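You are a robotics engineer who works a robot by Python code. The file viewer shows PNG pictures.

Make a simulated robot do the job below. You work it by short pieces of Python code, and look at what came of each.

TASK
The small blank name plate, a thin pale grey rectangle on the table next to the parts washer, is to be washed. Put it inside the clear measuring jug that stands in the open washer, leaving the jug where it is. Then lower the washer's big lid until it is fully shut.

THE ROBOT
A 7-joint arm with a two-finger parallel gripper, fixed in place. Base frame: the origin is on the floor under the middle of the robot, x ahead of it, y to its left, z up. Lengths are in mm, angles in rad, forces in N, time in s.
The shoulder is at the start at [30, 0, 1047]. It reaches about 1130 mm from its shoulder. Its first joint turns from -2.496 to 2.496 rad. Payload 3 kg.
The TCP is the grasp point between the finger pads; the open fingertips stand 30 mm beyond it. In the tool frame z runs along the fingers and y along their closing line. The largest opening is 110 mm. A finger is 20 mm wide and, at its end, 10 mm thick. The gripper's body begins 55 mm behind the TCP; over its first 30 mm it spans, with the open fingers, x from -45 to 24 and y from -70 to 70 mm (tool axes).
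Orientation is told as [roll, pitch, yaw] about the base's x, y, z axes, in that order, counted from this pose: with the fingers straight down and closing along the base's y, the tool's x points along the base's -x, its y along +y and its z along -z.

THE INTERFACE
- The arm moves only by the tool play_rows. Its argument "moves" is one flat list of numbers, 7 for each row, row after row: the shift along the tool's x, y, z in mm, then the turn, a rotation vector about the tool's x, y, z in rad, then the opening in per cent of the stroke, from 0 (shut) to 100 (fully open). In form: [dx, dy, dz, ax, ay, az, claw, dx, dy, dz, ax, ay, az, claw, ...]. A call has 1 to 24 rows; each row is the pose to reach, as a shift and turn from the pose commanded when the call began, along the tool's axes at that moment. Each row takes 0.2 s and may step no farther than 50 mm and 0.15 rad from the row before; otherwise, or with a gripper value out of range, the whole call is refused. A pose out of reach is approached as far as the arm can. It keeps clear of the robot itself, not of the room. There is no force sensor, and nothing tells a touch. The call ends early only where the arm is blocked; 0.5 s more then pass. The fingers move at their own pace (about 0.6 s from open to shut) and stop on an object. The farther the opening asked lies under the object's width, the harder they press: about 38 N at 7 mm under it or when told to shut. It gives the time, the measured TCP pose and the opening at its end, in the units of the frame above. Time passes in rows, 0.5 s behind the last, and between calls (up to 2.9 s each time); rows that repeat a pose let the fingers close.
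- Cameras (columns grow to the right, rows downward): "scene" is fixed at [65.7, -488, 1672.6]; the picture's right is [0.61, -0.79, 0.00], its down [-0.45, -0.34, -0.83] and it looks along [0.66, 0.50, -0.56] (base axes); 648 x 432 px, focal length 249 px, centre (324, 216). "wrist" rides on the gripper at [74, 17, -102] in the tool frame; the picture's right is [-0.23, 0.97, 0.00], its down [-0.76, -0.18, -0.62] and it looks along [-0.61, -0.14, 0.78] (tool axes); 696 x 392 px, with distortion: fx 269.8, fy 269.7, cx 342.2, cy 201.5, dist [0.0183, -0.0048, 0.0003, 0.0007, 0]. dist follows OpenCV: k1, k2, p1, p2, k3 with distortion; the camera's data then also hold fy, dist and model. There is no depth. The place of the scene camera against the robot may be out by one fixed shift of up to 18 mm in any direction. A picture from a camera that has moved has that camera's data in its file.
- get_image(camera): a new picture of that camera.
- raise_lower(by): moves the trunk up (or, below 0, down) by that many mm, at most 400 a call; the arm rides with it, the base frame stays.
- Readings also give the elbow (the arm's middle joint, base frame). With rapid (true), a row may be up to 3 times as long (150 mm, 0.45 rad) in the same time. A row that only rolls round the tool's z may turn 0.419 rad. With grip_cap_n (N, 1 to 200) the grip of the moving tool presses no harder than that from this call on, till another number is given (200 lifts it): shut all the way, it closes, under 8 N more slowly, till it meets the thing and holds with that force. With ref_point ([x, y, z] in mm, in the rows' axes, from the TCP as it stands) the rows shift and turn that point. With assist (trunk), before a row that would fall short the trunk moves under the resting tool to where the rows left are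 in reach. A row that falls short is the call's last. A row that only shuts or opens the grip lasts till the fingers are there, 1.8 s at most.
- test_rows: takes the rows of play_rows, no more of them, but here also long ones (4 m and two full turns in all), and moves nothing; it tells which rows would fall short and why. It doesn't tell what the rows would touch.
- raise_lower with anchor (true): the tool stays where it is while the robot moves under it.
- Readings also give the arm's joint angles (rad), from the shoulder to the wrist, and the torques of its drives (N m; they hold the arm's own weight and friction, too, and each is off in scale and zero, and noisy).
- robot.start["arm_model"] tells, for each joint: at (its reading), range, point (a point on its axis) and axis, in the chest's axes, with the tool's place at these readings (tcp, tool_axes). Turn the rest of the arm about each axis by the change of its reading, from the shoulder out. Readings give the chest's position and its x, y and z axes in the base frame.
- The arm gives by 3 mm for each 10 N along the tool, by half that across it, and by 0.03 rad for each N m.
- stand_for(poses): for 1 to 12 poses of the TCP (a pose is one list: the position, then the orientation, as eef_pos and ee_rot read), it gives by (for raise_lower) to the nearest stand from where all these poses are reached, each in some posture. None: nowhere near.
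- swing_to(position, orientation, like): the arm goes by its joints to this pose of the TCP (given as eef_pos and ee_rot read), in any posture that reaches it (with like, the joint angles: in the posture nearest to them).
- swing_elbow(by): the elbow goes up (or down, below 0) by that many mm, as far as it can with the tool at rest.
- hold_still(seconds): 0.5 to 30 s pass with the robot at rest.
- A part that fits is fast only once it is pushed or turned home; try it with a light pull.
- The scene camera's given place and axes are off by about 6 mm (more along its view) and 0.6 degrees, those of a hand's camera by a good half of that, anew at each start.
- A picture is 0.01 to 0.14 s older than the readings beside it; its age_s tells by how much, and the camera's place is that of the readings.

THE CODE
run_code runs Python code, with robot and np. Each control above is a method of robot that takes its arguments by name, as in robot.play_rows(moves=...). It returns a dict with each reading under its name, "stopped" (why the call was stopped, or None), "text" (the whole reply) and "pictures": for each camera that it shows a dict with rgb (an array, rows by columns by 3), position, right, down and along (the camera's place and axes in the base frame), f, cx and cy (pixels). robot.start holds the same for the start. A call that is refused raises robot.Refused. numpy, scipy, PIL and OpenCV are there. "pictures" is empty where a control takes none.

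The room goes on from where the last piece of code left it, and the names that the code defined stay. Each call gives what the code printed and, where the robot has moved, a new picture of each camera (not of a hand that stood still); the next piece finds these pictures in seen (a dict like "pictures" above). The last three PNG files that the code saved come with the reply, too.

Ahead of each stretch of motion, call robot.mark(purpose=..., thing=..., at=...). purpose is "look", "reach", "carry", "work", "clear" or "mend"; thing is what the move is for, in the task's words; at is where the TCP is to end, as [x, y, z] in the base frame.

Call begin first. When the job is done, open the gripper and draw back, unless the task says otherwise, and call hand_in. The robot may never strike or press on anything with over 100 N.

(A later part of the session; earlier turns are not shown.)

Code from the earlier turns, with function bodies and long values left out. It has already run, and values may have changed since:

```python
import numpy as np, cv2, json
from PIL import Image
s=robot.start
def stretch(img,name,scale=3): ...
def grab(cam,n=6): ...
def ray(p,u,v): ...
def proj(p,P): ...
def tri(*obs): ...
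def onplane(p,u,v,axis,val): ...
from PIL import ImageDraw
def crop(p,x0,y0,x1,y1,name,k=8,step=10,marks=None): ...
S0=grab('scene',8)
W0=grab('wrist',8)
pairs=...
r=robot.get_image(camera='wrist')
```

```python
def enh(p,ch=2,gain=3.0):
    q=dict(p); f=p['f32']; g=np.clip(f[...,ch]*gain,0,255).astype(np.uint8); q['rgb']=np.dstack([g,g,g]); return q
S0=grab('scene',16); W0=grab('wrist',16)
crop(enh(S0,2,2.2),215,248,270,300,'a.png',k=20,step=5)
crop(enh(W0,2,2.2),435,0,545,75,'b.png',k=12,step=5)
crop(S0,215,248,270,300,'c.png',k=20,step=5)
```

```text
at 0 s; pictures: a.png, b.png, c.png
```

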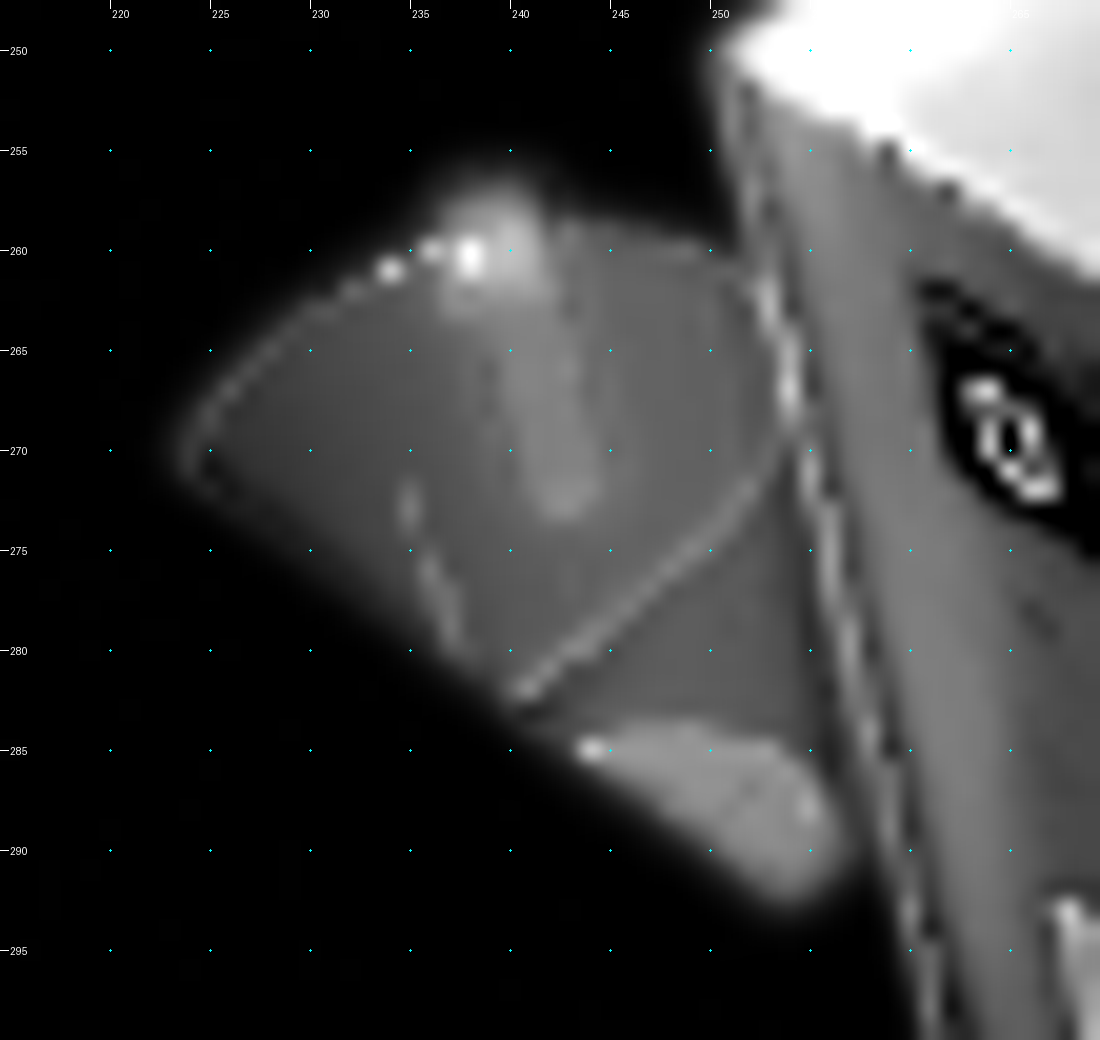

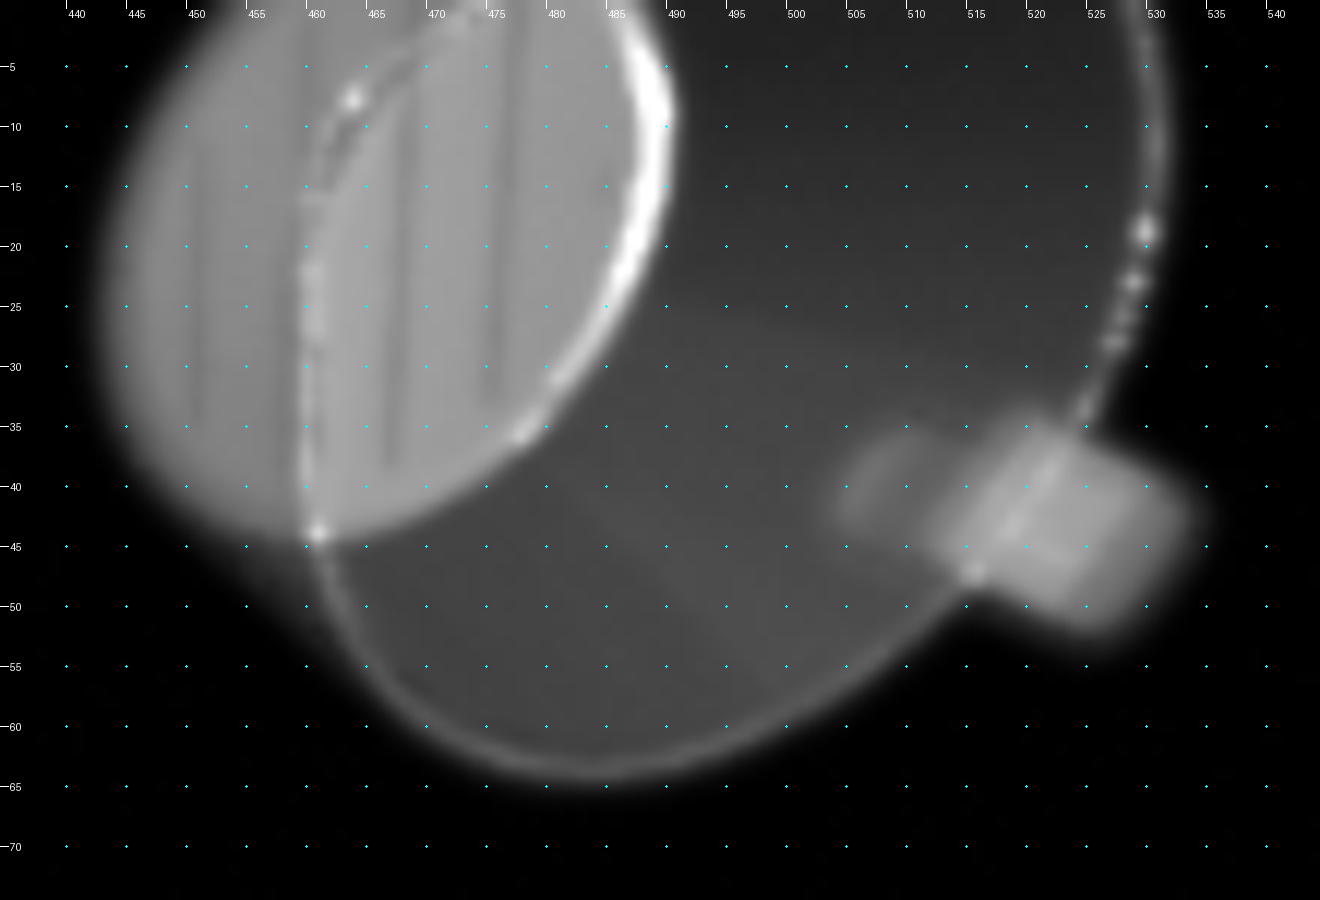

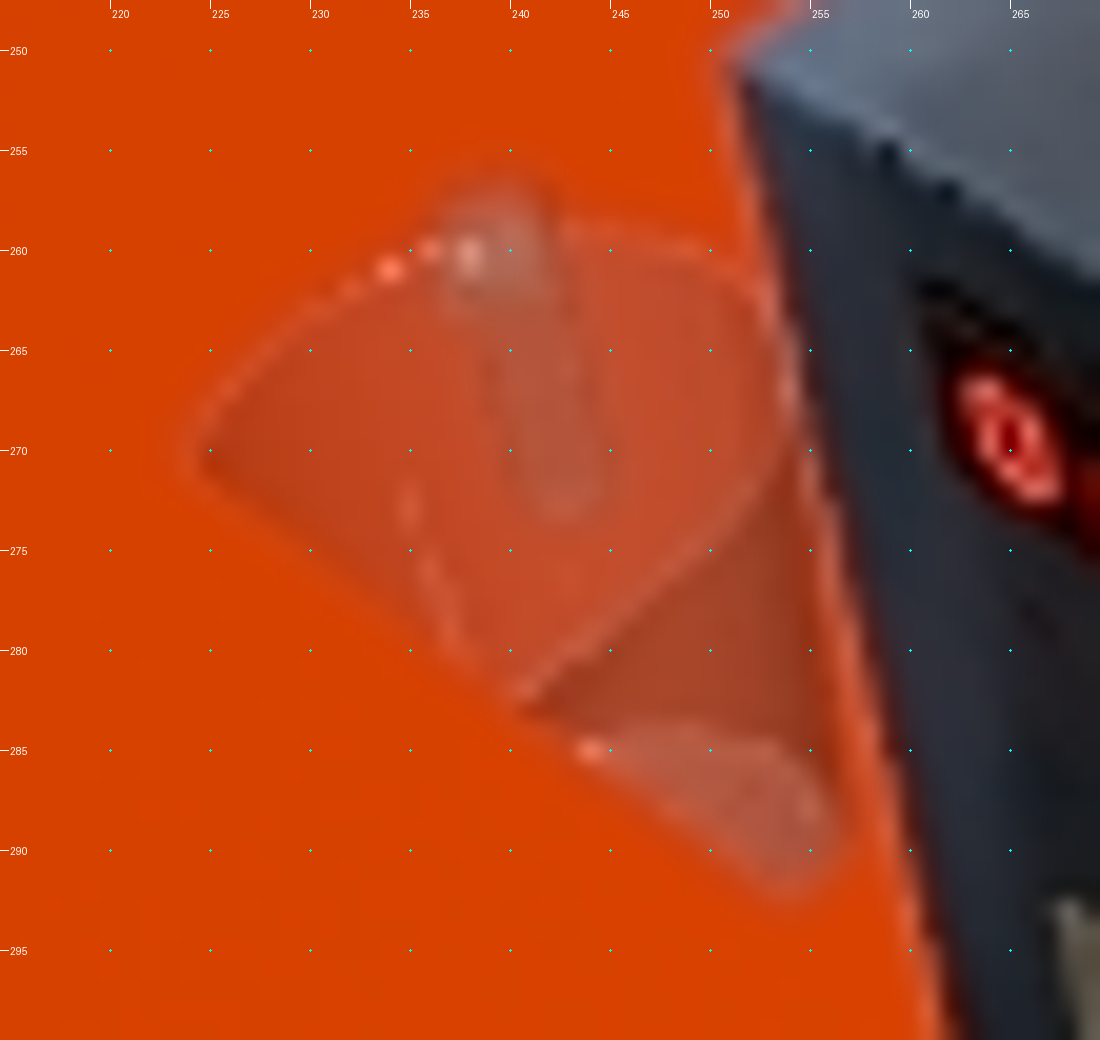

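```python
from scipy.optimize import least_squares
from scipy.spatial.transform import Rotation as Rot
rimS=[(223.8,270),(226,267),(230,263),(234,261),(243,259),(249,260),(252.5,262.5),(253.8,268),(252,272),(247,277),(241,282)]
rimW=[(460,35),(461,44),(464,54),(470,60.5),(483,63.5),(495,61.5),(507,54.5),(515.5,47.5),(525,33.5),(529,23),(530.8,12),(529.5,2)]
botS=[(244,284.7),(248.5,283.6),(253,284.5),(255.7,287),(256.7,289.7)]
botW=[(452.5,0),(446.5,10),(443.2,22),(444,32),(449,40),(459,44.5),(468,43),(478,37),(485,27),(489.5,16),(490.3,8),(488,0)]
def fitcirc(obs,x0):
    def res(x):
        return np.array([np.linalg.norm(onplane(p,u,v,2,x[2])[:2]-x[:2])-x[3] for p,L in obs for u,v in L])
    r=least_squares(res,x0); return r.x,np.std(r.fun)
print(fitcirc([(S0,rimS),(W0,rimW)],[440,260,900,60]))
print(fitcirc([(S0,botS),(W0,botW)],[440,260,780,50]))
for z in (870,890,910):
    for nm,o in (('S',[(S0,rimS)]),('W',[(W0,rimW)])):
        r=least_squares(lambda x:np.array([np.linalg.norm(onplane(p,u,v,2,z)[:2]-x[:2])-x[2] for p,L in o for u,v in L]),[440,260,60]); print(z,nm,r.x)
for z in (960,980,1000):
    print(z,onplane(S0,224,271.5,2,z),onplane(S0,253,293,2,z),onplane(S0,149.7,221.3,2,z),onplane(S0,253,176,2,z),onplane(S0,354.5,212.5,2,z))
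```

```text
(array([428.9, 242.6, 903.3,  62.9]), np.float64(3.69344778864703))
(array([421.2, 234.5, 772.7,  52.5]), np.float64(3.7073841604747875))
870 S [449.4 272.9  65.9]
870 W [430.6 258.1  66.9]
890 S [439.8 254.   64.2]
890 W [426.4 249.4  64.9]
910 S [430.2 235.   62.6]
910 W [422.3 240.6  62.9]
960 [366.9 225.6 960. ] [368.7  56.5 960. ] [341.5 809.3 960. ] [994.6 820.  960. ] [1025.5   44.2  960. ]
980 [358.5 205.6 980. ] [360.2  41.2 980. ] [333.7 772.9 980. ] [968.5 783.3 980. ] [998.5  29.2 980. ]
1000 [ 350.   185.5 1000. ] [ 351.7   26.  1000. ] [ 326.   736.5 1000. ] [ 942.4  746.6 1000. ] [ 971.6   14.3 1000. ]
at 0 s; pictures: none, as the robot has not moved
```

```python
from scipy.interpolate import CubicSpline, PchipInterpolator
from scipy.spatial.transform import Slerp, RotationSpline
R0=np.diag([-1.,1,-1])
def Rof(rpy): return Rot.from_euler('xyz',rpy).as_matrix()@R0
def rpyof(R): return Rot.from_matrix(R@R0.T).as_euler('xyz')
def Ryt(yaw_deg,tilt_deg=0):
    # yaw about base z, then tilt about the tool's y (positive: fingers swing toward the tool's +x)
    return Rof([0,0,np.radians(yaw_deg)])@Rot.from_rotvec([0,np.radians(tilt_deg),0]).as_matrix()
CMD={'p':np.array(s['eef_pos'],float),'R':Rof(s['ee_rot']),'g':100.0}
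def plan(wps,vmax=45,wmax=0.135,nmin=3,ramp=3.0):
    # wps: list of (pos,R,grip); smooth path from the commanded pose with eased speed
    P=np.array([CMD['p']]+[np.array(w[0],float) for w in wps]); Rs=Rot.from_matrix([CMD['R']]+[w[1] for w in wps]); G=np.array([CMD['g']]+[w[2] for w in wps],float)
    d=[max(np.linalg.norm(P[i+1]-P[i])/vmax,(Rs[i].inv()*Rs[i+1]).magnitude()/wmax,1e-3) for i in range(len(P)-1)]
    t=np.r_[0,np.cumsum(d)]
    ps=PchipInterpolator(t,P); rs=RotationSpline(t,Rs) if len(P)>2 else Slerp(t,Rs)
    tt=np.linspace(0,t[-1],600); pp=ps(tt); rr=rs(tt)
    c=np.r_[0,np.cumsum(np.maximum(np.maximum(np.linalg.norm(np.diff(pp,axis=0),axis=1)/vmax,(rr[:-1].inv()*rr[1:]).magnitude()/wmax),1e-9))]
    n=nmin
    while True:
        k=np.arange(n)+0.5; w=np.minimum(1,np.minimum(k+0.3,n-k+0.3)/ramp)
        if w.sum()>=c[-1]: break
        n+=1
    u=np.interp(np.cumsum(w)/w.sum()*c[-1],c,tt); u[-1]=t[-1]; u=np.clip(u,0,t[-1])
    return [(ps(x),rs(x).as_matrix(),float(np.interp(x,t,G))) for x in u]
def rows(poses,base=None):
    b=base or CMD; out=[]
    for p,R,g in poses:
        out+=list(b['R'].T@(np.array(p)-b['p']))+list(Rot.from_matrix(b['R'].T@R).as_rotvec())+[g]
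    return [float(x) for x in out]
LOG=[]
def go(poses,**kw):
    for i in range(0,len(poses),24):
        ch=poses[i:i+24]
        r=robot.play_rows(moves=rows(ch),**kw)
        CMD.update(p=np.array(ch[-1][0],float),R=ch[-1][1],g=ch[-1][2]); LOG.append(r)
        print(r['text']); 
        with np.printoptions(precision=3): print('cmd',CMD['p'],rpyof(CMD['R']),'stopped',r['stopped'])
        if r['stopped']: break
    return r
def test(poses):
    r=robot.test_rows(moves=rows(poses[:24])); print(len(poses),r['text']); return r
p1=plan([((470,-270,1335),Ryt(25),88),((575,-480,1070),Ryt(51),72)])
for p,R,g in p1: print(p,np.degrees(rpyof(R)),round(g))
test(p1)
test([((470,-270,1335),Ryt(25),88),((575,-480,1070),Ryt(51),72),((600,-515,880),Ryt(51),72),((600,-515,1100),Ryt(51),72),((520,-250,1300),Ryt(90),50),((470,60,1300),Ryt(135),50),((440,240,1100),Ryt(178,-20),50),((430,240,880),Ryt(178,-30),50)])
for y,t in ((178,0),(178,-20),(178,-40),(135,-30),(90,-30),(0,0)):
    print(y,t,robot.stand_for(poses=[[430,240,880]+list(map(float,rpyof(Ryt(y,t))))])['text'])
```

```text
[ 372.8  -54.4 1422.3] [ 0.1 -0.   1. ] 100
[ 382.9  -77.4 1417.4] [ 0.  -0.   3.3] 98
[ 398.5 -112.9 1407.9] [ 0. -0.  7.] 97
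[ 415.  -150.2 1395.3] [ 0.  -0.  11.1] 95
[ 431.4 -186.6 1380.3] [ 0.  -0.  15.2] 93
[ 447.6 -222.1 1363. ] [ 0.  -0.  19.3] 91
[ 463.6 -256.6 1343.4] [ 0.  -0.  23.4] 89
[ 479.4 -289.6 1321.5] [-0.   0.  27.3] 87
[ 494.3 -320.7 1296.3] [-0.  0. 31.] 85
[ 508.4 -349.7 1268.4] [-0.   0.  34.3] 83
[ 521.6 -376.8 1238.1] [-0.   0.  37.4] 81
[ 534.1 -401.9 1205.9] [-0.   0.  40.3] 79
[ 545.9 -425.1 1172. ] [-0.   0.  43.2] 77
[ 556.9 -446.3 1136.7] [-0.  0. 46.] 75
[ 566.5 -464.5 1102.5] [-0.   0.  48.6] 74
[ 572.5 -475.4 1080.1] [-0.   0.  50.2] 72
[ 575. -480. 1070.] [ 0.  0. 51.] 72
17 every row is in reach
8 would fall short: row 4 (row 4: the arm can't take that pose from this posture; short by 78.0 mm and 0.0 rad; another posture of the arm reaches the last pose; with assist the robot looks for a place from which the rows are in reach)
178 0 by: 0.0
178 -20 by: 0.0
178 -40 by: 0.0
135 -30 by: 0.0
90 -30 by: 0.0
0 0 by: 0.0
at 0 s; pictures: scene, wrist
```

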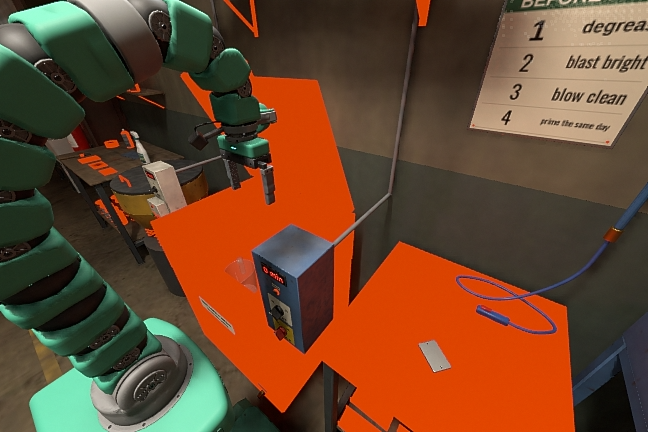

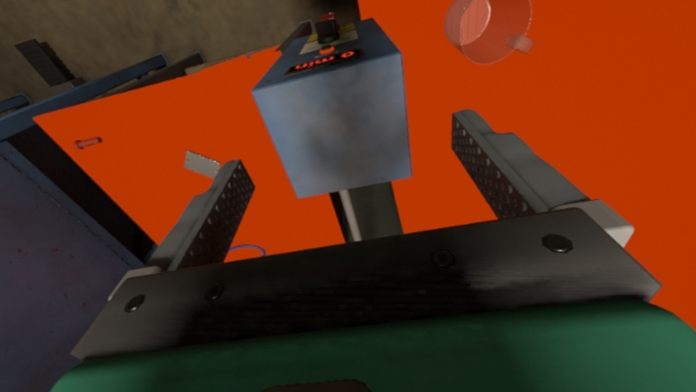

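```python
AM=s['arm_model']; q0=np.array(AM['at']); QR=np.array(AM['range']); PT=np.array(AM['point']); AX=np.array(AM['axis'])
def fk(q,chest=np.array(s['chest position'])):
    R=np.eye(3); t=np.zeros(3); pts=[]
    for i in range(7):
        pts.append(R@PT[i]+t+chest)
        Ri=Rot.from_rotvec(AX[i]*(q[i]-q0[i])).as_matrix()
        t=R@(PT[i]-Ri@PT[i])+t; R=R@Ri
    return R@np.array(AM['tcp'])+t+chest, R@np.array(AM['tool_axes']).T, np.array(pts)
def ik(p,R,qi,chest=np.array(s['chest position'])):
    def res(q):
        a,b,_=fk(q,chest); return np.r_[a-p,300*Rot.from_matrix(b.T@R).as_rotvec(),3*(q-qi)*np.linalg.norm(AX,axis=1)]
    r=least_squares(res,np.clip(qi,QR[:,0]+1e-4,QR[:,1]-1e-4),bounds=(QR[:,0],QR[:,1])); return r.x,np.linalg.norm(r.fun[:6])
W=[((470,-270,1335),Ryt(25),88),((575,-480,1070),Ryt(51),72),((600,-515,880),Ryt(51),72),((600,-515,1100),Ryt(51),72),((520,-250,1300),Ryt(90),50),((470,60,1300),Ryt(135),50),((440,240,1100),Ryt(178,-20),50),((430,240,880),Ryt(178,-30),50)]
q=q0.copy()
with np.printoptions(precision=2):
    for p,R,g in W:
        q,e=ik(np.array(p),R,q); print(p,q,round(e,1))
for n in range(2,9): test(W[:n])
```

```text
(470, -270, 1335) [ 0.27  0.14  0.16  0.19 -0.31  0.64 -0.96] 0.1
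(575, -480, 1070) [ 0.67  0.42  0.02 -0.04 -0.01  0.63 -1.61] 74.2
(600, -515, 880) [ 0.68  0.51  0.02 -0.04 -0.    0.52 -1.62] 133.2
(600, -515, 1100) [ 0.69  0.41  0.02 -0.04 -0.02  0.62 -1.63] 109.5
(520, -250, 1300) [ 0.54  0.19 -0.05  0.16  0.1   0.65 -2.02] 0.1
(470, 60, 1300) [ 0.03  0.09 -0.13  0.31  0.26  0.54 -2.3 ] 0.1
(440, 240, 1100) [-0.24  0.26 -0.17  0.25  0.39  0.54 -2.7 ] 0.0
(430, 240, 880) [-0.27  0.45 -0.1   0.14  0.28  0.56 -2.68] 0.1
2 every row is in reach
3 every row is in reach
4 would fall short: row 4 (row 4: the arm can't take that pose from this posture; short by 78.0 mm and 0.0 rad; no clear posture reaches the last pose from here; it does with the tool turned by [-0.157, -0.209, 0.0] rad about the base axes; with assist the robot looks for a place from which the rows are in reach)
5 would fall short: row 4 (row 4: the arm can't take that pose from this posture; short by 78.0 mm and 0.0 rad; another posture of the arm reaches the last pose; with assist the robot looks for a place from which the rows are in reach)
6 would fall short: row 4 (row 4: the arm can't take that pose from this posture; short by 78.0 mm and 0.0 rad; another posture of the arm reaches the last pose; with assist the robot looks for a place from which the rows are in reach)
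7 would fall short: row 4 (row 4: the arm can't take that pose from this posture; short by 78.0 mm and 0.0 rad; another posture of the arm reaches the last pose; with assist the robot looks for a place from which the rows are in reach)
8 would fall short: row 4 (row 4: the arm can't take that pose from this posture; short by 78.0 mm and 0.0 rad; another posture of the arm reaches the last pose; with assist the robot looks for a place from which the rows are in reach)
at 0 s; pictures: scene, wrist
```

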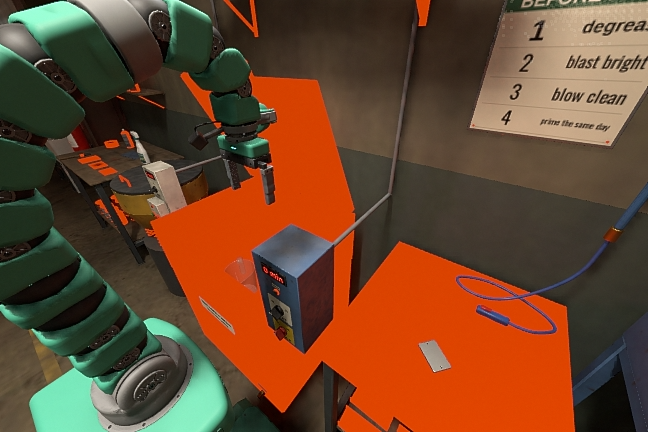

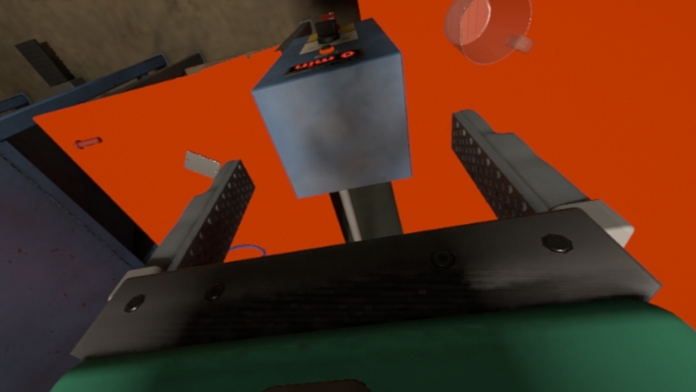

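```python
A=[((470,-270,1335),Ryt(25),88),((560,-465,1060),Ryt(51),72)]
for tgt in [(600,-515,880),(610,-525,880),(625,-540,880),(600,-515,930),(600,-515,980),(600,-515,1030)]:
    print(tgt,end=' '); test(A+[(tgt,Ryt(51),72)])
B=A+[((600,-515,880),Ryt(51),72),((590,-500,950),Ryt(51),50),((550,-420,1130),Ryt(65),50),((500,-260,1290),Ryt(90),50),((460,40,1310),Ryt(135),50),((440,240,1120),Ryt(178,-20),50),((430,240,880),Ryt(178,-35),50)]
test(B)
```

```text
(600, -515, 880) 3 every row is in reach
(610, -525, 880) 3 would fall short: row 3 (row 3: the arm can't take that pose from this posture; short by 25.0 mm and 0.0 rad; no clear posture reaches the last pose from here; it does with the tool turned by [-0.157, -0.209, 0.0] rad about the base axes; with assist the robot looks for a place from which the rows are in reach)
(625, -540, 880) 3 would fall short: row 3 (row 3: the arm can't take that pose from this posture; short by 62.0 mm and 0.0 rad; no clear posture reaches the last pose from here; it does with the tool turned by [-0.157, -0.209, 0.0] rad about the base axes; with assist the robot looks for a place from which the rows are in reach)
(600, -515, 930) 3 every row is in reach
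(600, -515, 980) 3 every row is in reach
(600, -515, 1030) 3 every row is in reach
9 every row is in reach
at 0 s; pictures: scene, wrist
```

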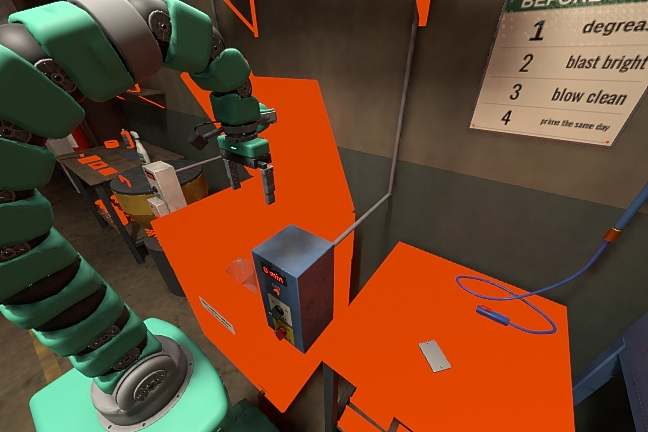

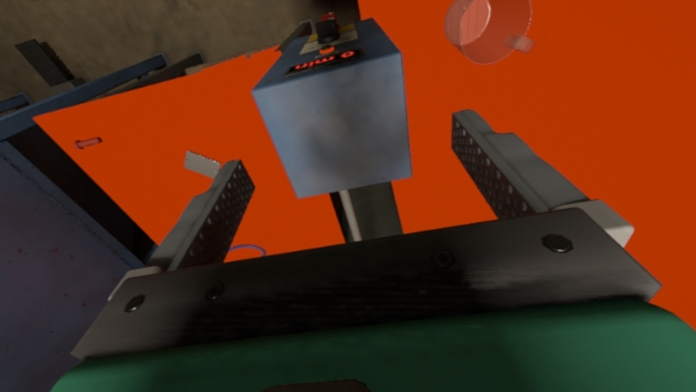

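```python
robot.mark(purpose="reach",thing="name plate",at=[597,-513,881])
p1=plan([((455,-275,1335),Ryt(25),88),((555,-465,1060),Ryt(51),72)])
t=test(p1)
if 'every row' in t['text']:
    r=go(p1)
    S1=grab('scene',8); W1=grab('wrist',8); R1=r
    print(W1['position'])
    Image.fromarray(S1['rgb']).resize((648*3,432*3),Image.LANCZOS).save('a.png')
    Image.fromarray(W1['rgb']).resize((696*2,392*2),Image.LANCZOS).save('b.png')
```

```text
17 every row is in reach
t: 4.5
eef_pos: [554.3, -465.4, 1061.1]
ee_rot: [0.0, 0.007, 0.886]
width: 80.4
joint angles: [0.171, 0.4, 0.365, 0.061, -0.25, 0.534, -1.761]
joint torques: [0.91, -21.5, -4.4, -5.71, 0.2, 0.06, 0.02]
elbow: [406.8, -282.4, 1349.5]
joints allow a turn about the tool's z of: [4.712, -1.396]
trunk travel left (down, up): [-425.0, 65.0]
chest position: [0.6, -0.2, 1129.2]
chest axes: [[1.0, 0.0, -0.0006], [0.0, 1.0, 0.0], [0.0006, 0.0, 1.0]]
cmd [ 555. -465. 1060.] [0.   0.   0.89] stopped None
[ 495.5 -510.9 1163.6]
at 5 s; pictures: scene, wrist, a.png, b.png
```

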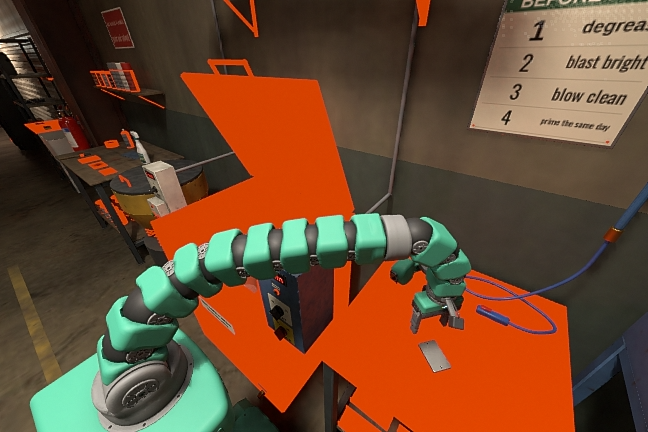

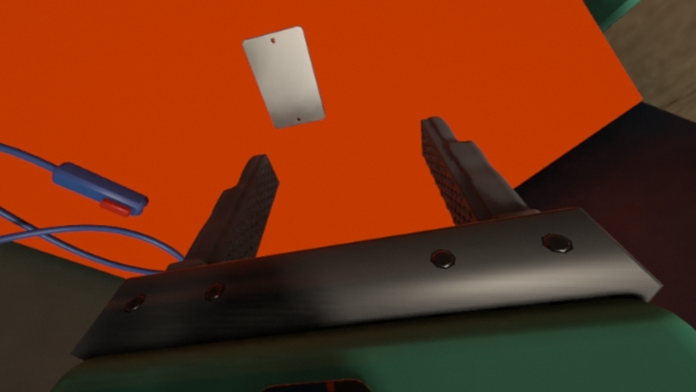

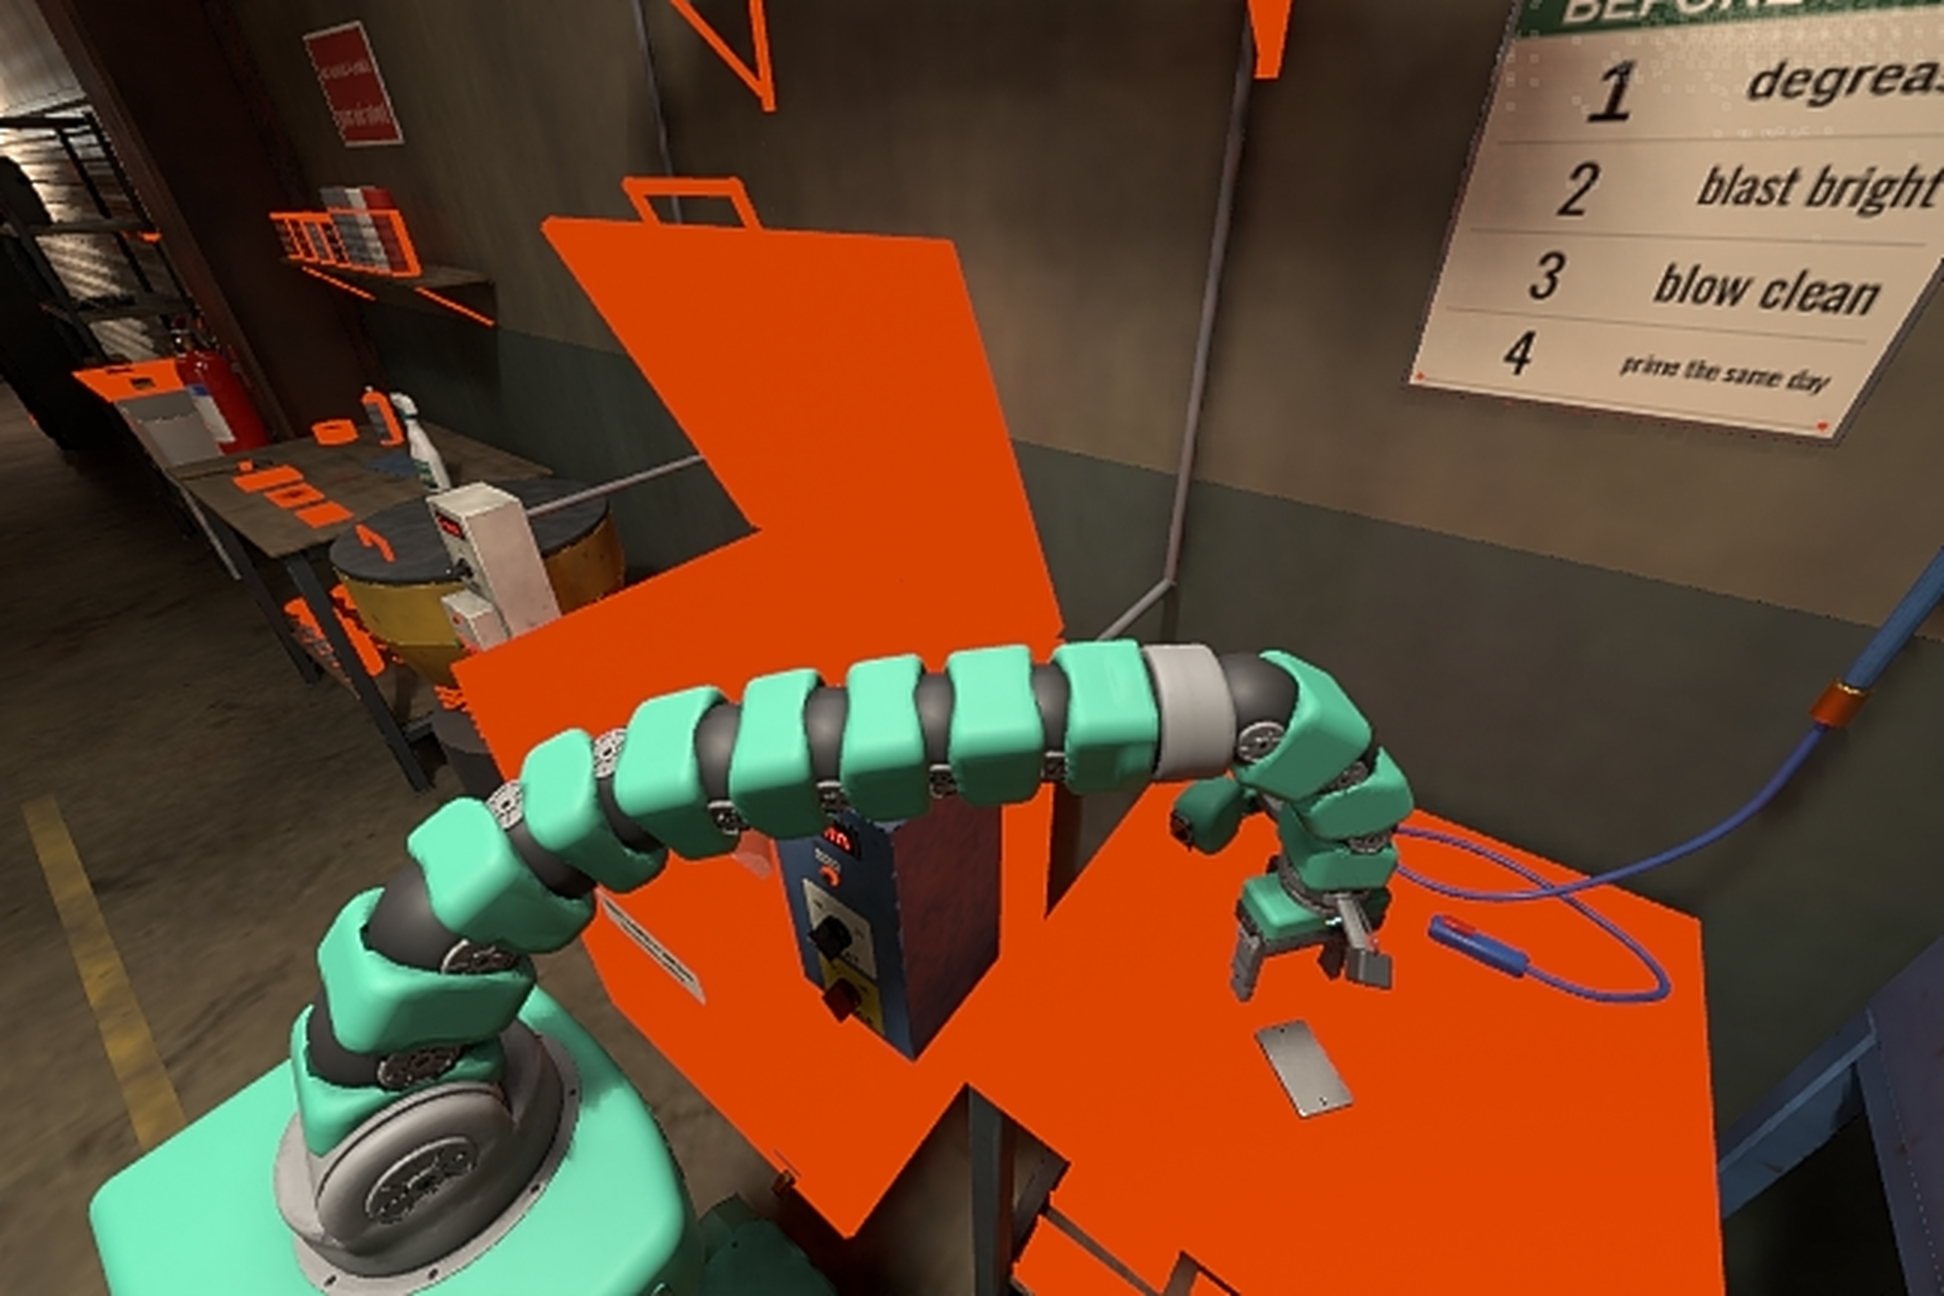

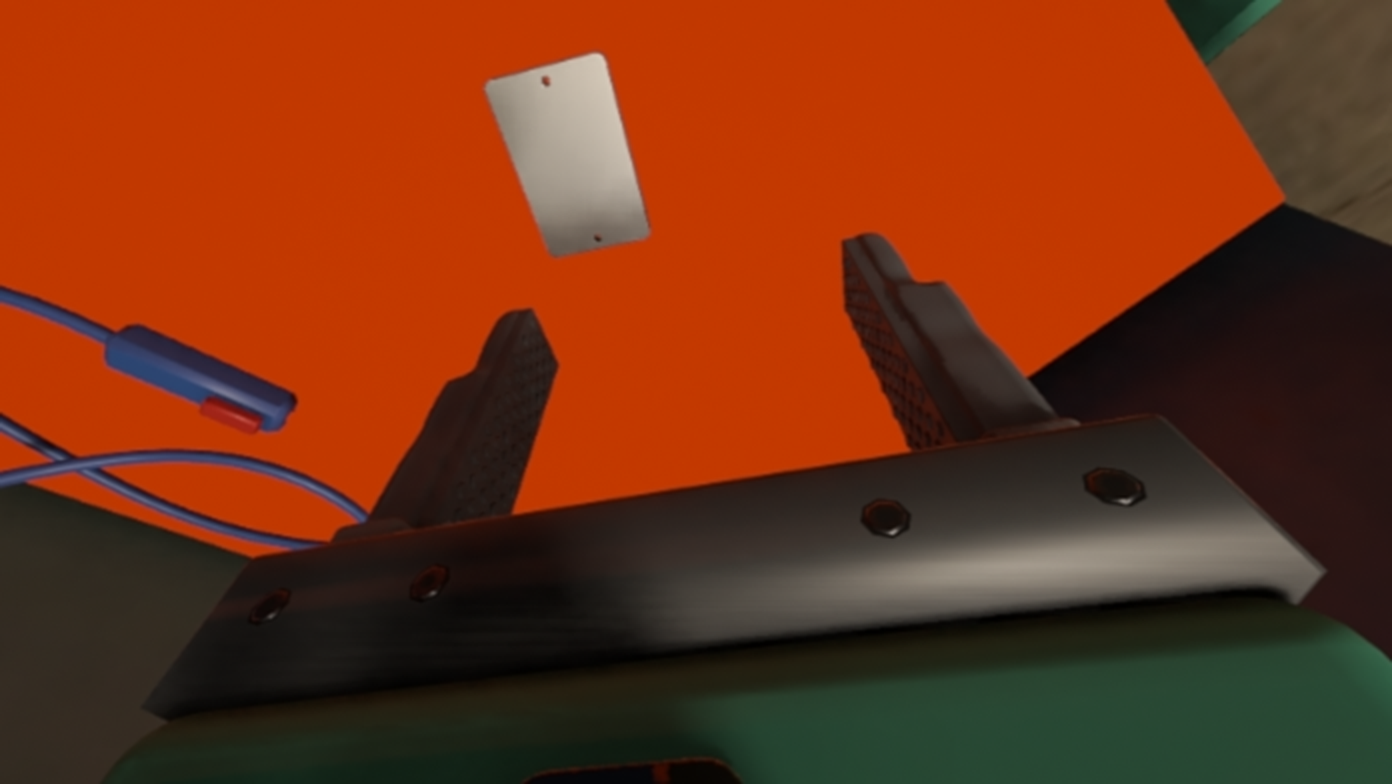

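```python
def chain(q,L,chest=np.array([0,0,1129.3])):
    a1,d2,b1,d3,c1,d4,e1,d6,f=L
    seq=[((0,0,-1),q[0],a1),((0,1,0),q[1],d2),((0,1,0),q[1],d2),((0,1,0),q[1],b1),((1,0,0),q[2],d3),((1,0,0),q[2],c1),
         ((0,1,0),q[3],d4),((0,1,0),q[3],d4),((0,1,0),q[3],d4),((0,1,0),q[3],e1*0.3),((0,0,1),q[4],e1*0.7),((0,1,0),q[5],d6),((0,1,0),q[5],d6),((0,1,0),q[5],f*0.2),((0,0,1),q[6],f*0.8)]
    R=np.eye(3);p=chest+np.array([29.7,0,-83.5]);pts=[]
    for ax,a,l in seq:
        pts.append(p.copy()); R=R@Rot.from_rotvec(np.array(ax)*a).as_matrix(); p=p+R[:,2]*l
    pts.append(p); return np.array(pts),R
DATA=[(q0,np.array(s['eef_pos']),np.array(s['elbow']),np.array(s['chest position'])),(np.array(R1['joint angles']),np.array(R1['eef_pos']),np.array(R1['elbow']),np.array(R1['chest position']))]
def res(L):
    out=[]
    P,R=chain(q0,L,np.zeros(3))
    out+=[P[1:4].mean(0)-PT[1],P[4:6].mean(0)-PT[2],P[6:10].mean(0)-PT[3],P[11:14].mean(0)-PT[5],P[-1]-np.array(AM['tcp'])]
    for q,e,el,ch in DATA:
        P,R=chain(q,L,ch); out+=[P[-1]-e,0.5*(P[6:10].mean(0)-el)]
    out.append(0.02*(np.array(L)-[150,80,50,70,50,70,120,60,150]))
    return np.concatenate(out)
rr=least_squares(res,[150,80,50,70,50,70,120,60,150]); LL=rr.x; print(LL,rr.fun)
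P,R=chain(DATA[1][0],LL); print(P); print(rpyof(R))
im=Image.fromarray(S1['rgb']).resize((1296,864)); d=ImageDraw.Draw(im)
for u,v in proj(S1,P): d.ellipse([2*u-3,2*v-3,2*u+3,2*v+3],fill=(255,0,0))
im.save('a.png')
crop(W1,230,15,340,140,'b.png',k=10,step=5)
crop(S1,370,200,490,345,'c.png',k=8,step=10)
```

```text
[ 139.8   73.   -79.4  336.9 -129.7  126.2  -53.   143.7  156.6] [  2.9   0.2 -16.1   4.5  -9.1   1.6 -25.9  13.1 -38.4 -76.5  -6.4  53.5
  25.3  -5.7  -0.5  23.3  -7.6  -0.2 -13.3   7.  -20.1   1.1 -12.5   0.8
 -30.5  33.1  18.6  -0.2  -0.1  -2.6   5.3  -3.6   1.1  -3.5   1.7   0.1]
[[  29.7    0.  1045.8]
 [  29.7    0.  1185.6]
 [  57.7   -4.8 1252.8]
 [ 109.3  -13.7 1303.7]
 [  36.4   -1.2 1274.9]
 [ 304.9 -169.5 1388.9]
 [ 230.9  -69.  1353.9]
 [ 305.5 -167.1 1380.7]
 [ 382.5 -265.2 1400.3]
 [ 461.5 -362.8 1412.4]
 [ 451.4 -350.6 1411.8]
 [ 427.6 -322.1 1410.4]
 [ 508.2 -419.3 1341.9]
 [ 554.9 -476.5 1218.6]
 [ 554.9 -476.7 1187.3]
 [ 554.8 -477.7 1062. ]]
[-0.   0.   0.9]
at 5 s; pictures: a.png, b.png, c.png
```

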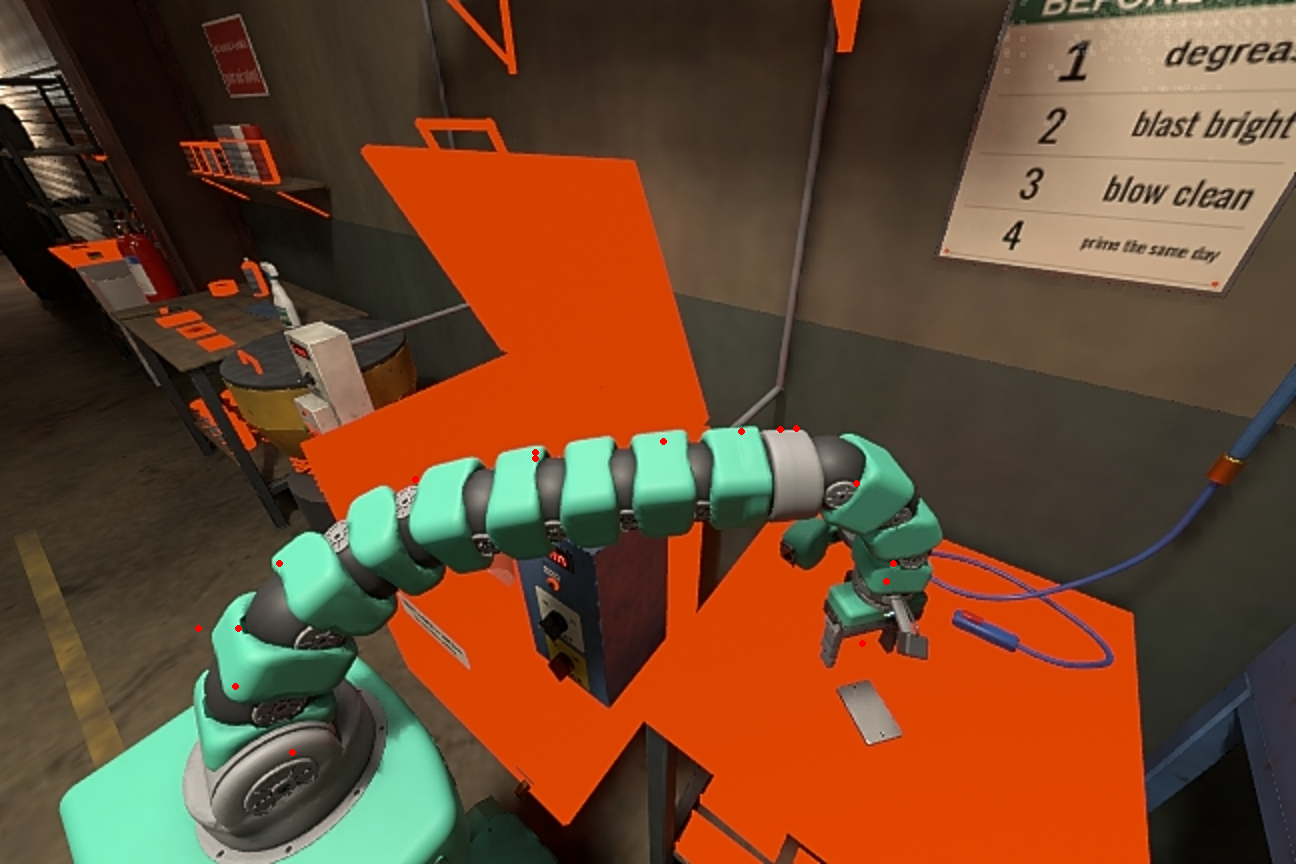

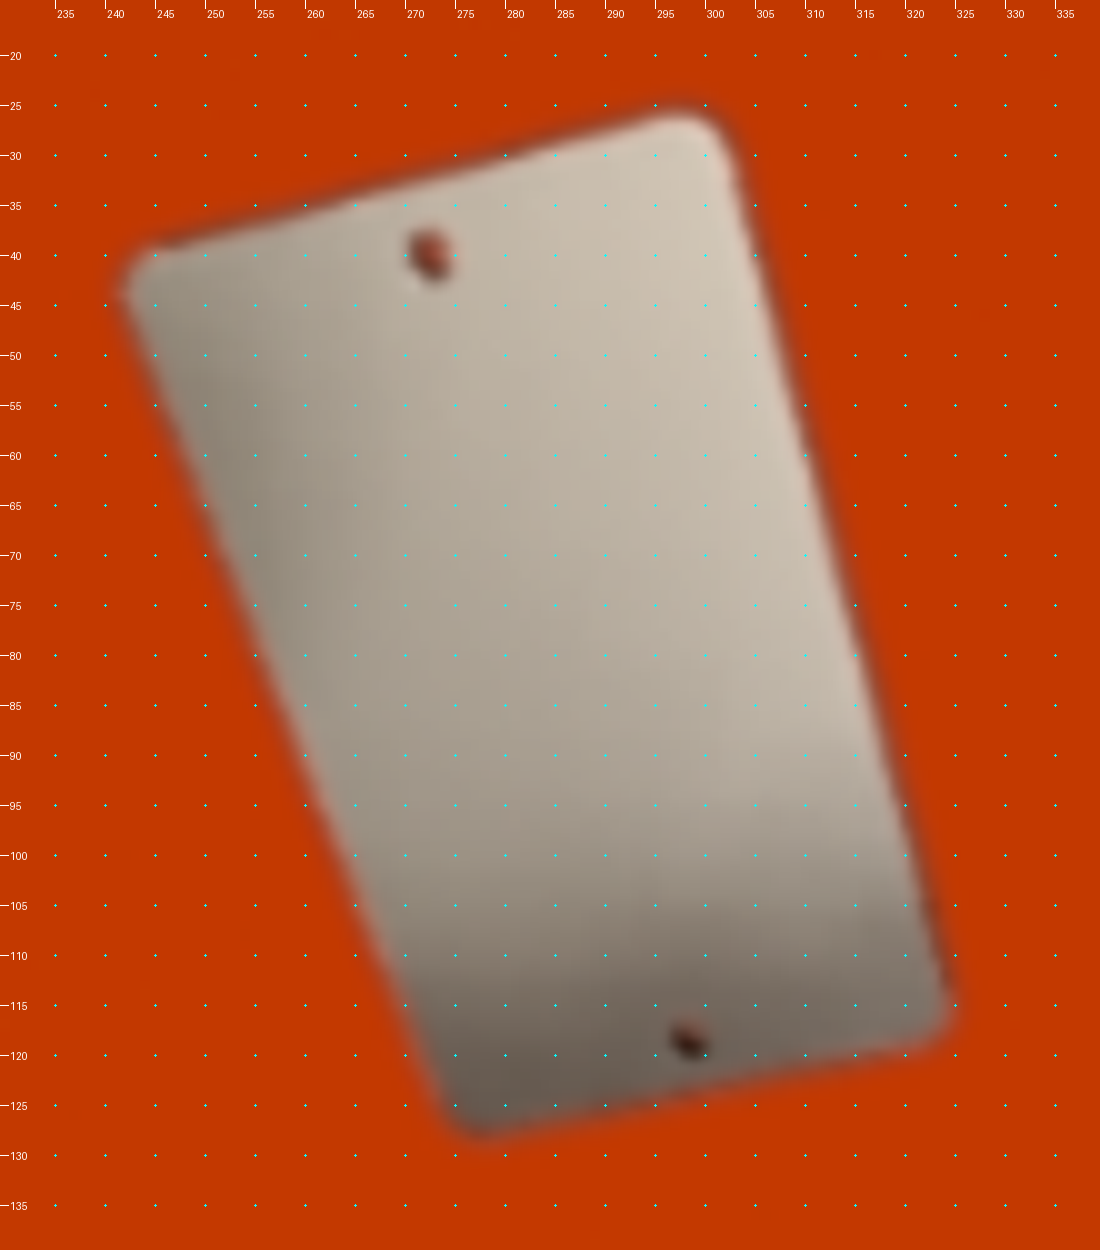

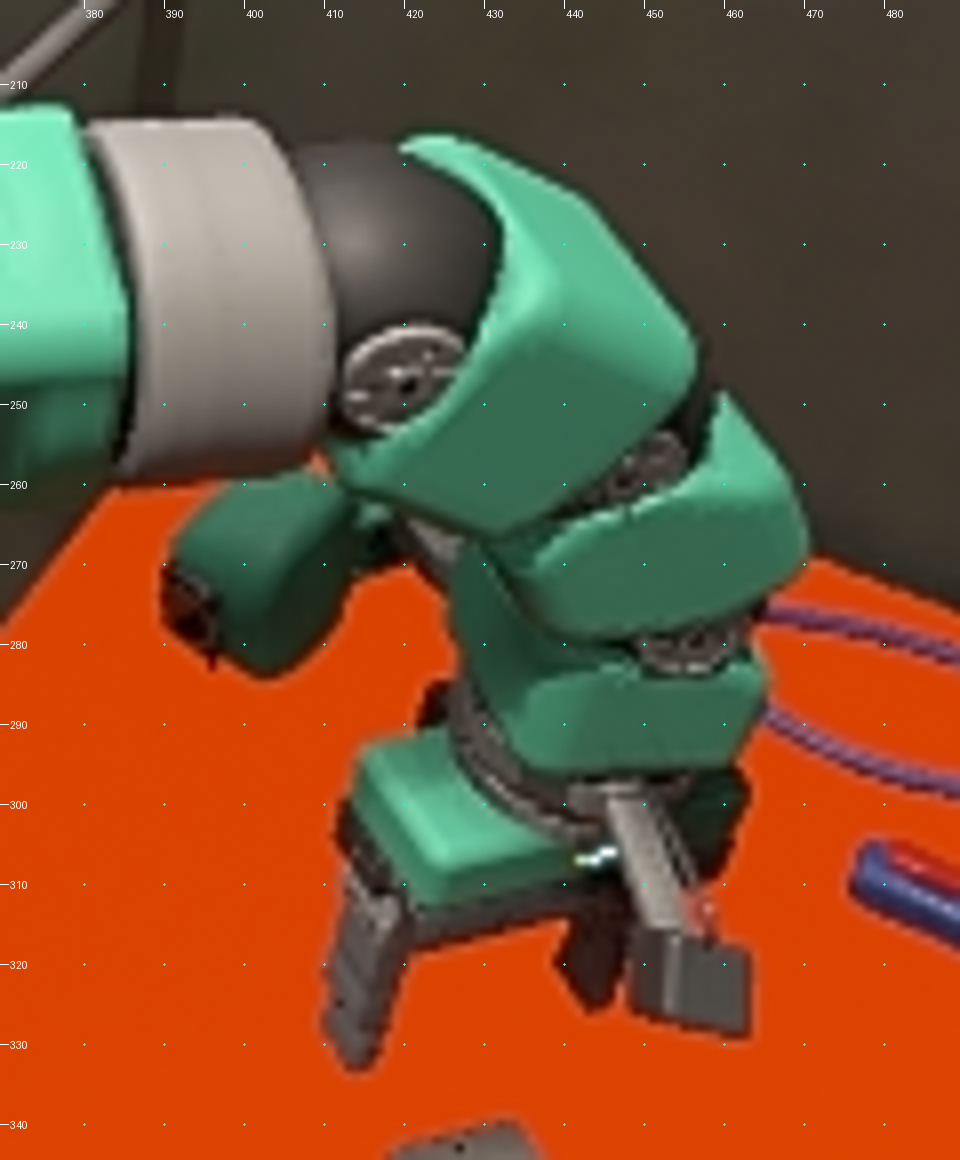

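```python
def res(L):
    out=[]
    P,R=chain(q0,L,np.zeros(3))
    out+=[P[3]-PT[1],P[5]-PT[2],P[9]-PT[3],P[13]-PT[5],P[-1]-np.array(AM['tcp'])]
    for q,e,el,ch in DATA:
        P,R=chain(q,L,ch); out+=[P[-1]-e,(P[9]-el)]
    out.append(0.02*(np.array(L)-[85,72,72,72,72,72,120,60,195]))
    return np.concatenate(out)
rr=least_squares(res,[85,72,72,72,72,72,120,60,195]); LL=rr.x; print(LL,rr.fun)
P,R=chain(DATA[1][0],LL); print(P)
im=Image.fromarray(S1['rgb']).resize((1296,864)); d=ImageDraw.Draw(im)
for u,v in proj(S1,P): d.ellipse([2*u-3,2*v-3,2*u+3,2*v+3],fill=(255,0,0))
im.save('a.png')
crop(W0,175,140,270,200,'b.png',k=12,step=5)
print(tri((W0,187.3,159.3),(W1,272.4,40)),tri((W0,215.5,171),(W1,298.4,118.5)))
print(tri((S0,441,367.2),(W1,272.4,40)),tri((S0,427,343),(W1,298.4,118.5)))
```

```text
[ 86.3  70.9  79.2  65.5  72.2  72.3 134.2  72.4 196. ] [ 0.1  0.  -0.8  0.   0.6 -0.1  0.6  0.4  0.9  0.4  0.4  0.1  0.4  0.5
 -1.  -1.6 -1.4 -0.7 -0.1  1.2 -1.   1.6 -0.1  1.6 -0.8 -0.8  1.   0.
 -0.   0.1 -0.1  0.   0.   0.3  0.2  0. ]
[[  29.7    0.  1045.8]
 [  29.7    0.  1132.1]
 [  56.9   -4.7 1197.4]
 [ 107.   -13.4 1246.8]
 [ 179.7  -25.9 1275.5]
 [ 232.   -58.7 1297.6]
 [ 273.2 -114.7 1317.1]
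 [ 316.  -170.9 1332.5]
 [ 360.1 -227.1 1343.7]
 [ 405.4 -283.  1350.6]
 [ 431.1 -313.9 1352.1]
 [ 491.3 -385.9 1355.6]
 [ 531.9 -435.  1321. ]
 [ 555.5 -463.8 1258.9]
 [ 555.4 -464.1 1219.7]
 [ 555.3 -465.3 1062.8]]
(array([ 570.5, -541.8,  849.6]), [1.1597874725212216, 1.1597874725211634]) (array([ 619.9, -479.3,  857.5]), [1.2071102841860366, 1.2071102841860746])
(array([ 563.5, -542. ,  884.9]), [3.8721897936926792, 3.8721897936928187]) (array([ 602.3, -486. ,  900.9]), [2.5043742238471287, 2.5043742238471824])
at 5 s; pictures: a.png, b.png
```

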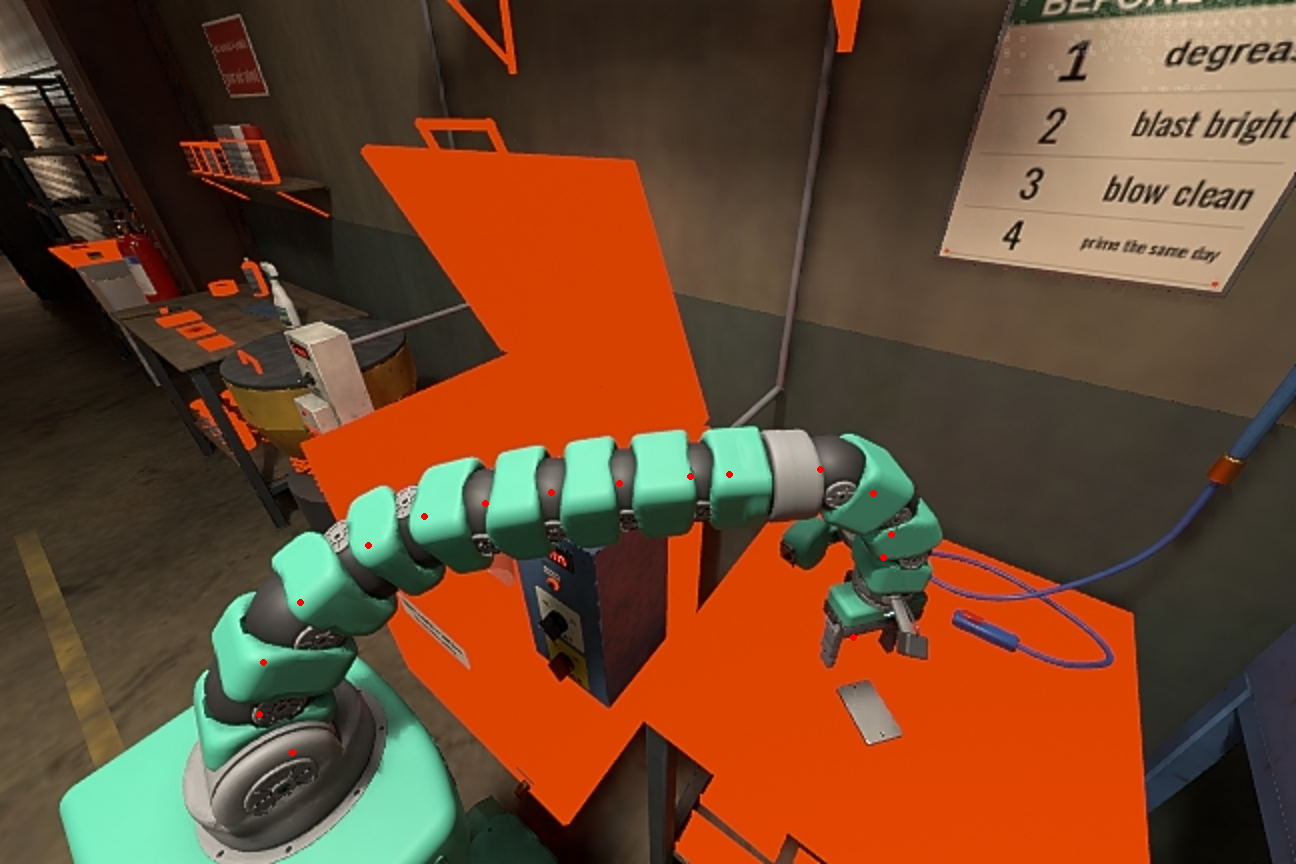

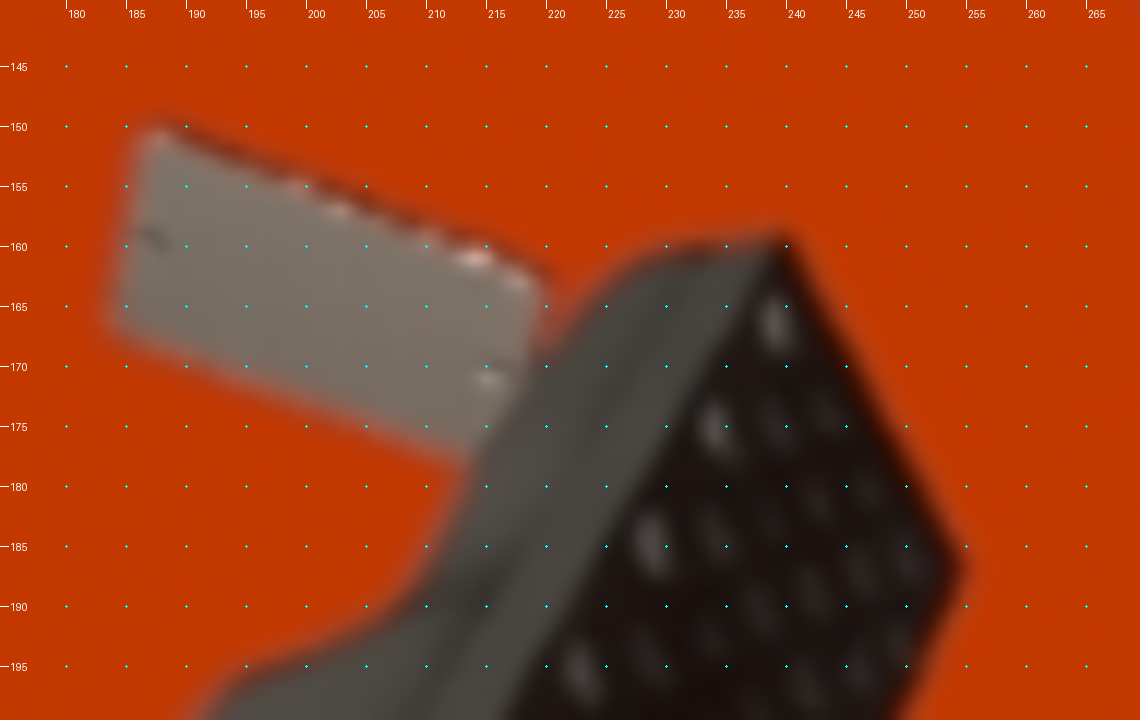

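```python
crop(W1,225,140,295,200,'a.png',k=12,step=5)
crop(W1,410,105,480,170,'b.png',k=12,step=5)
crop(W0,440,100,510,165,'c.png',k=12,step=5)
```

```text
at 5 s; pictures: a.png, b.png, c.png
```

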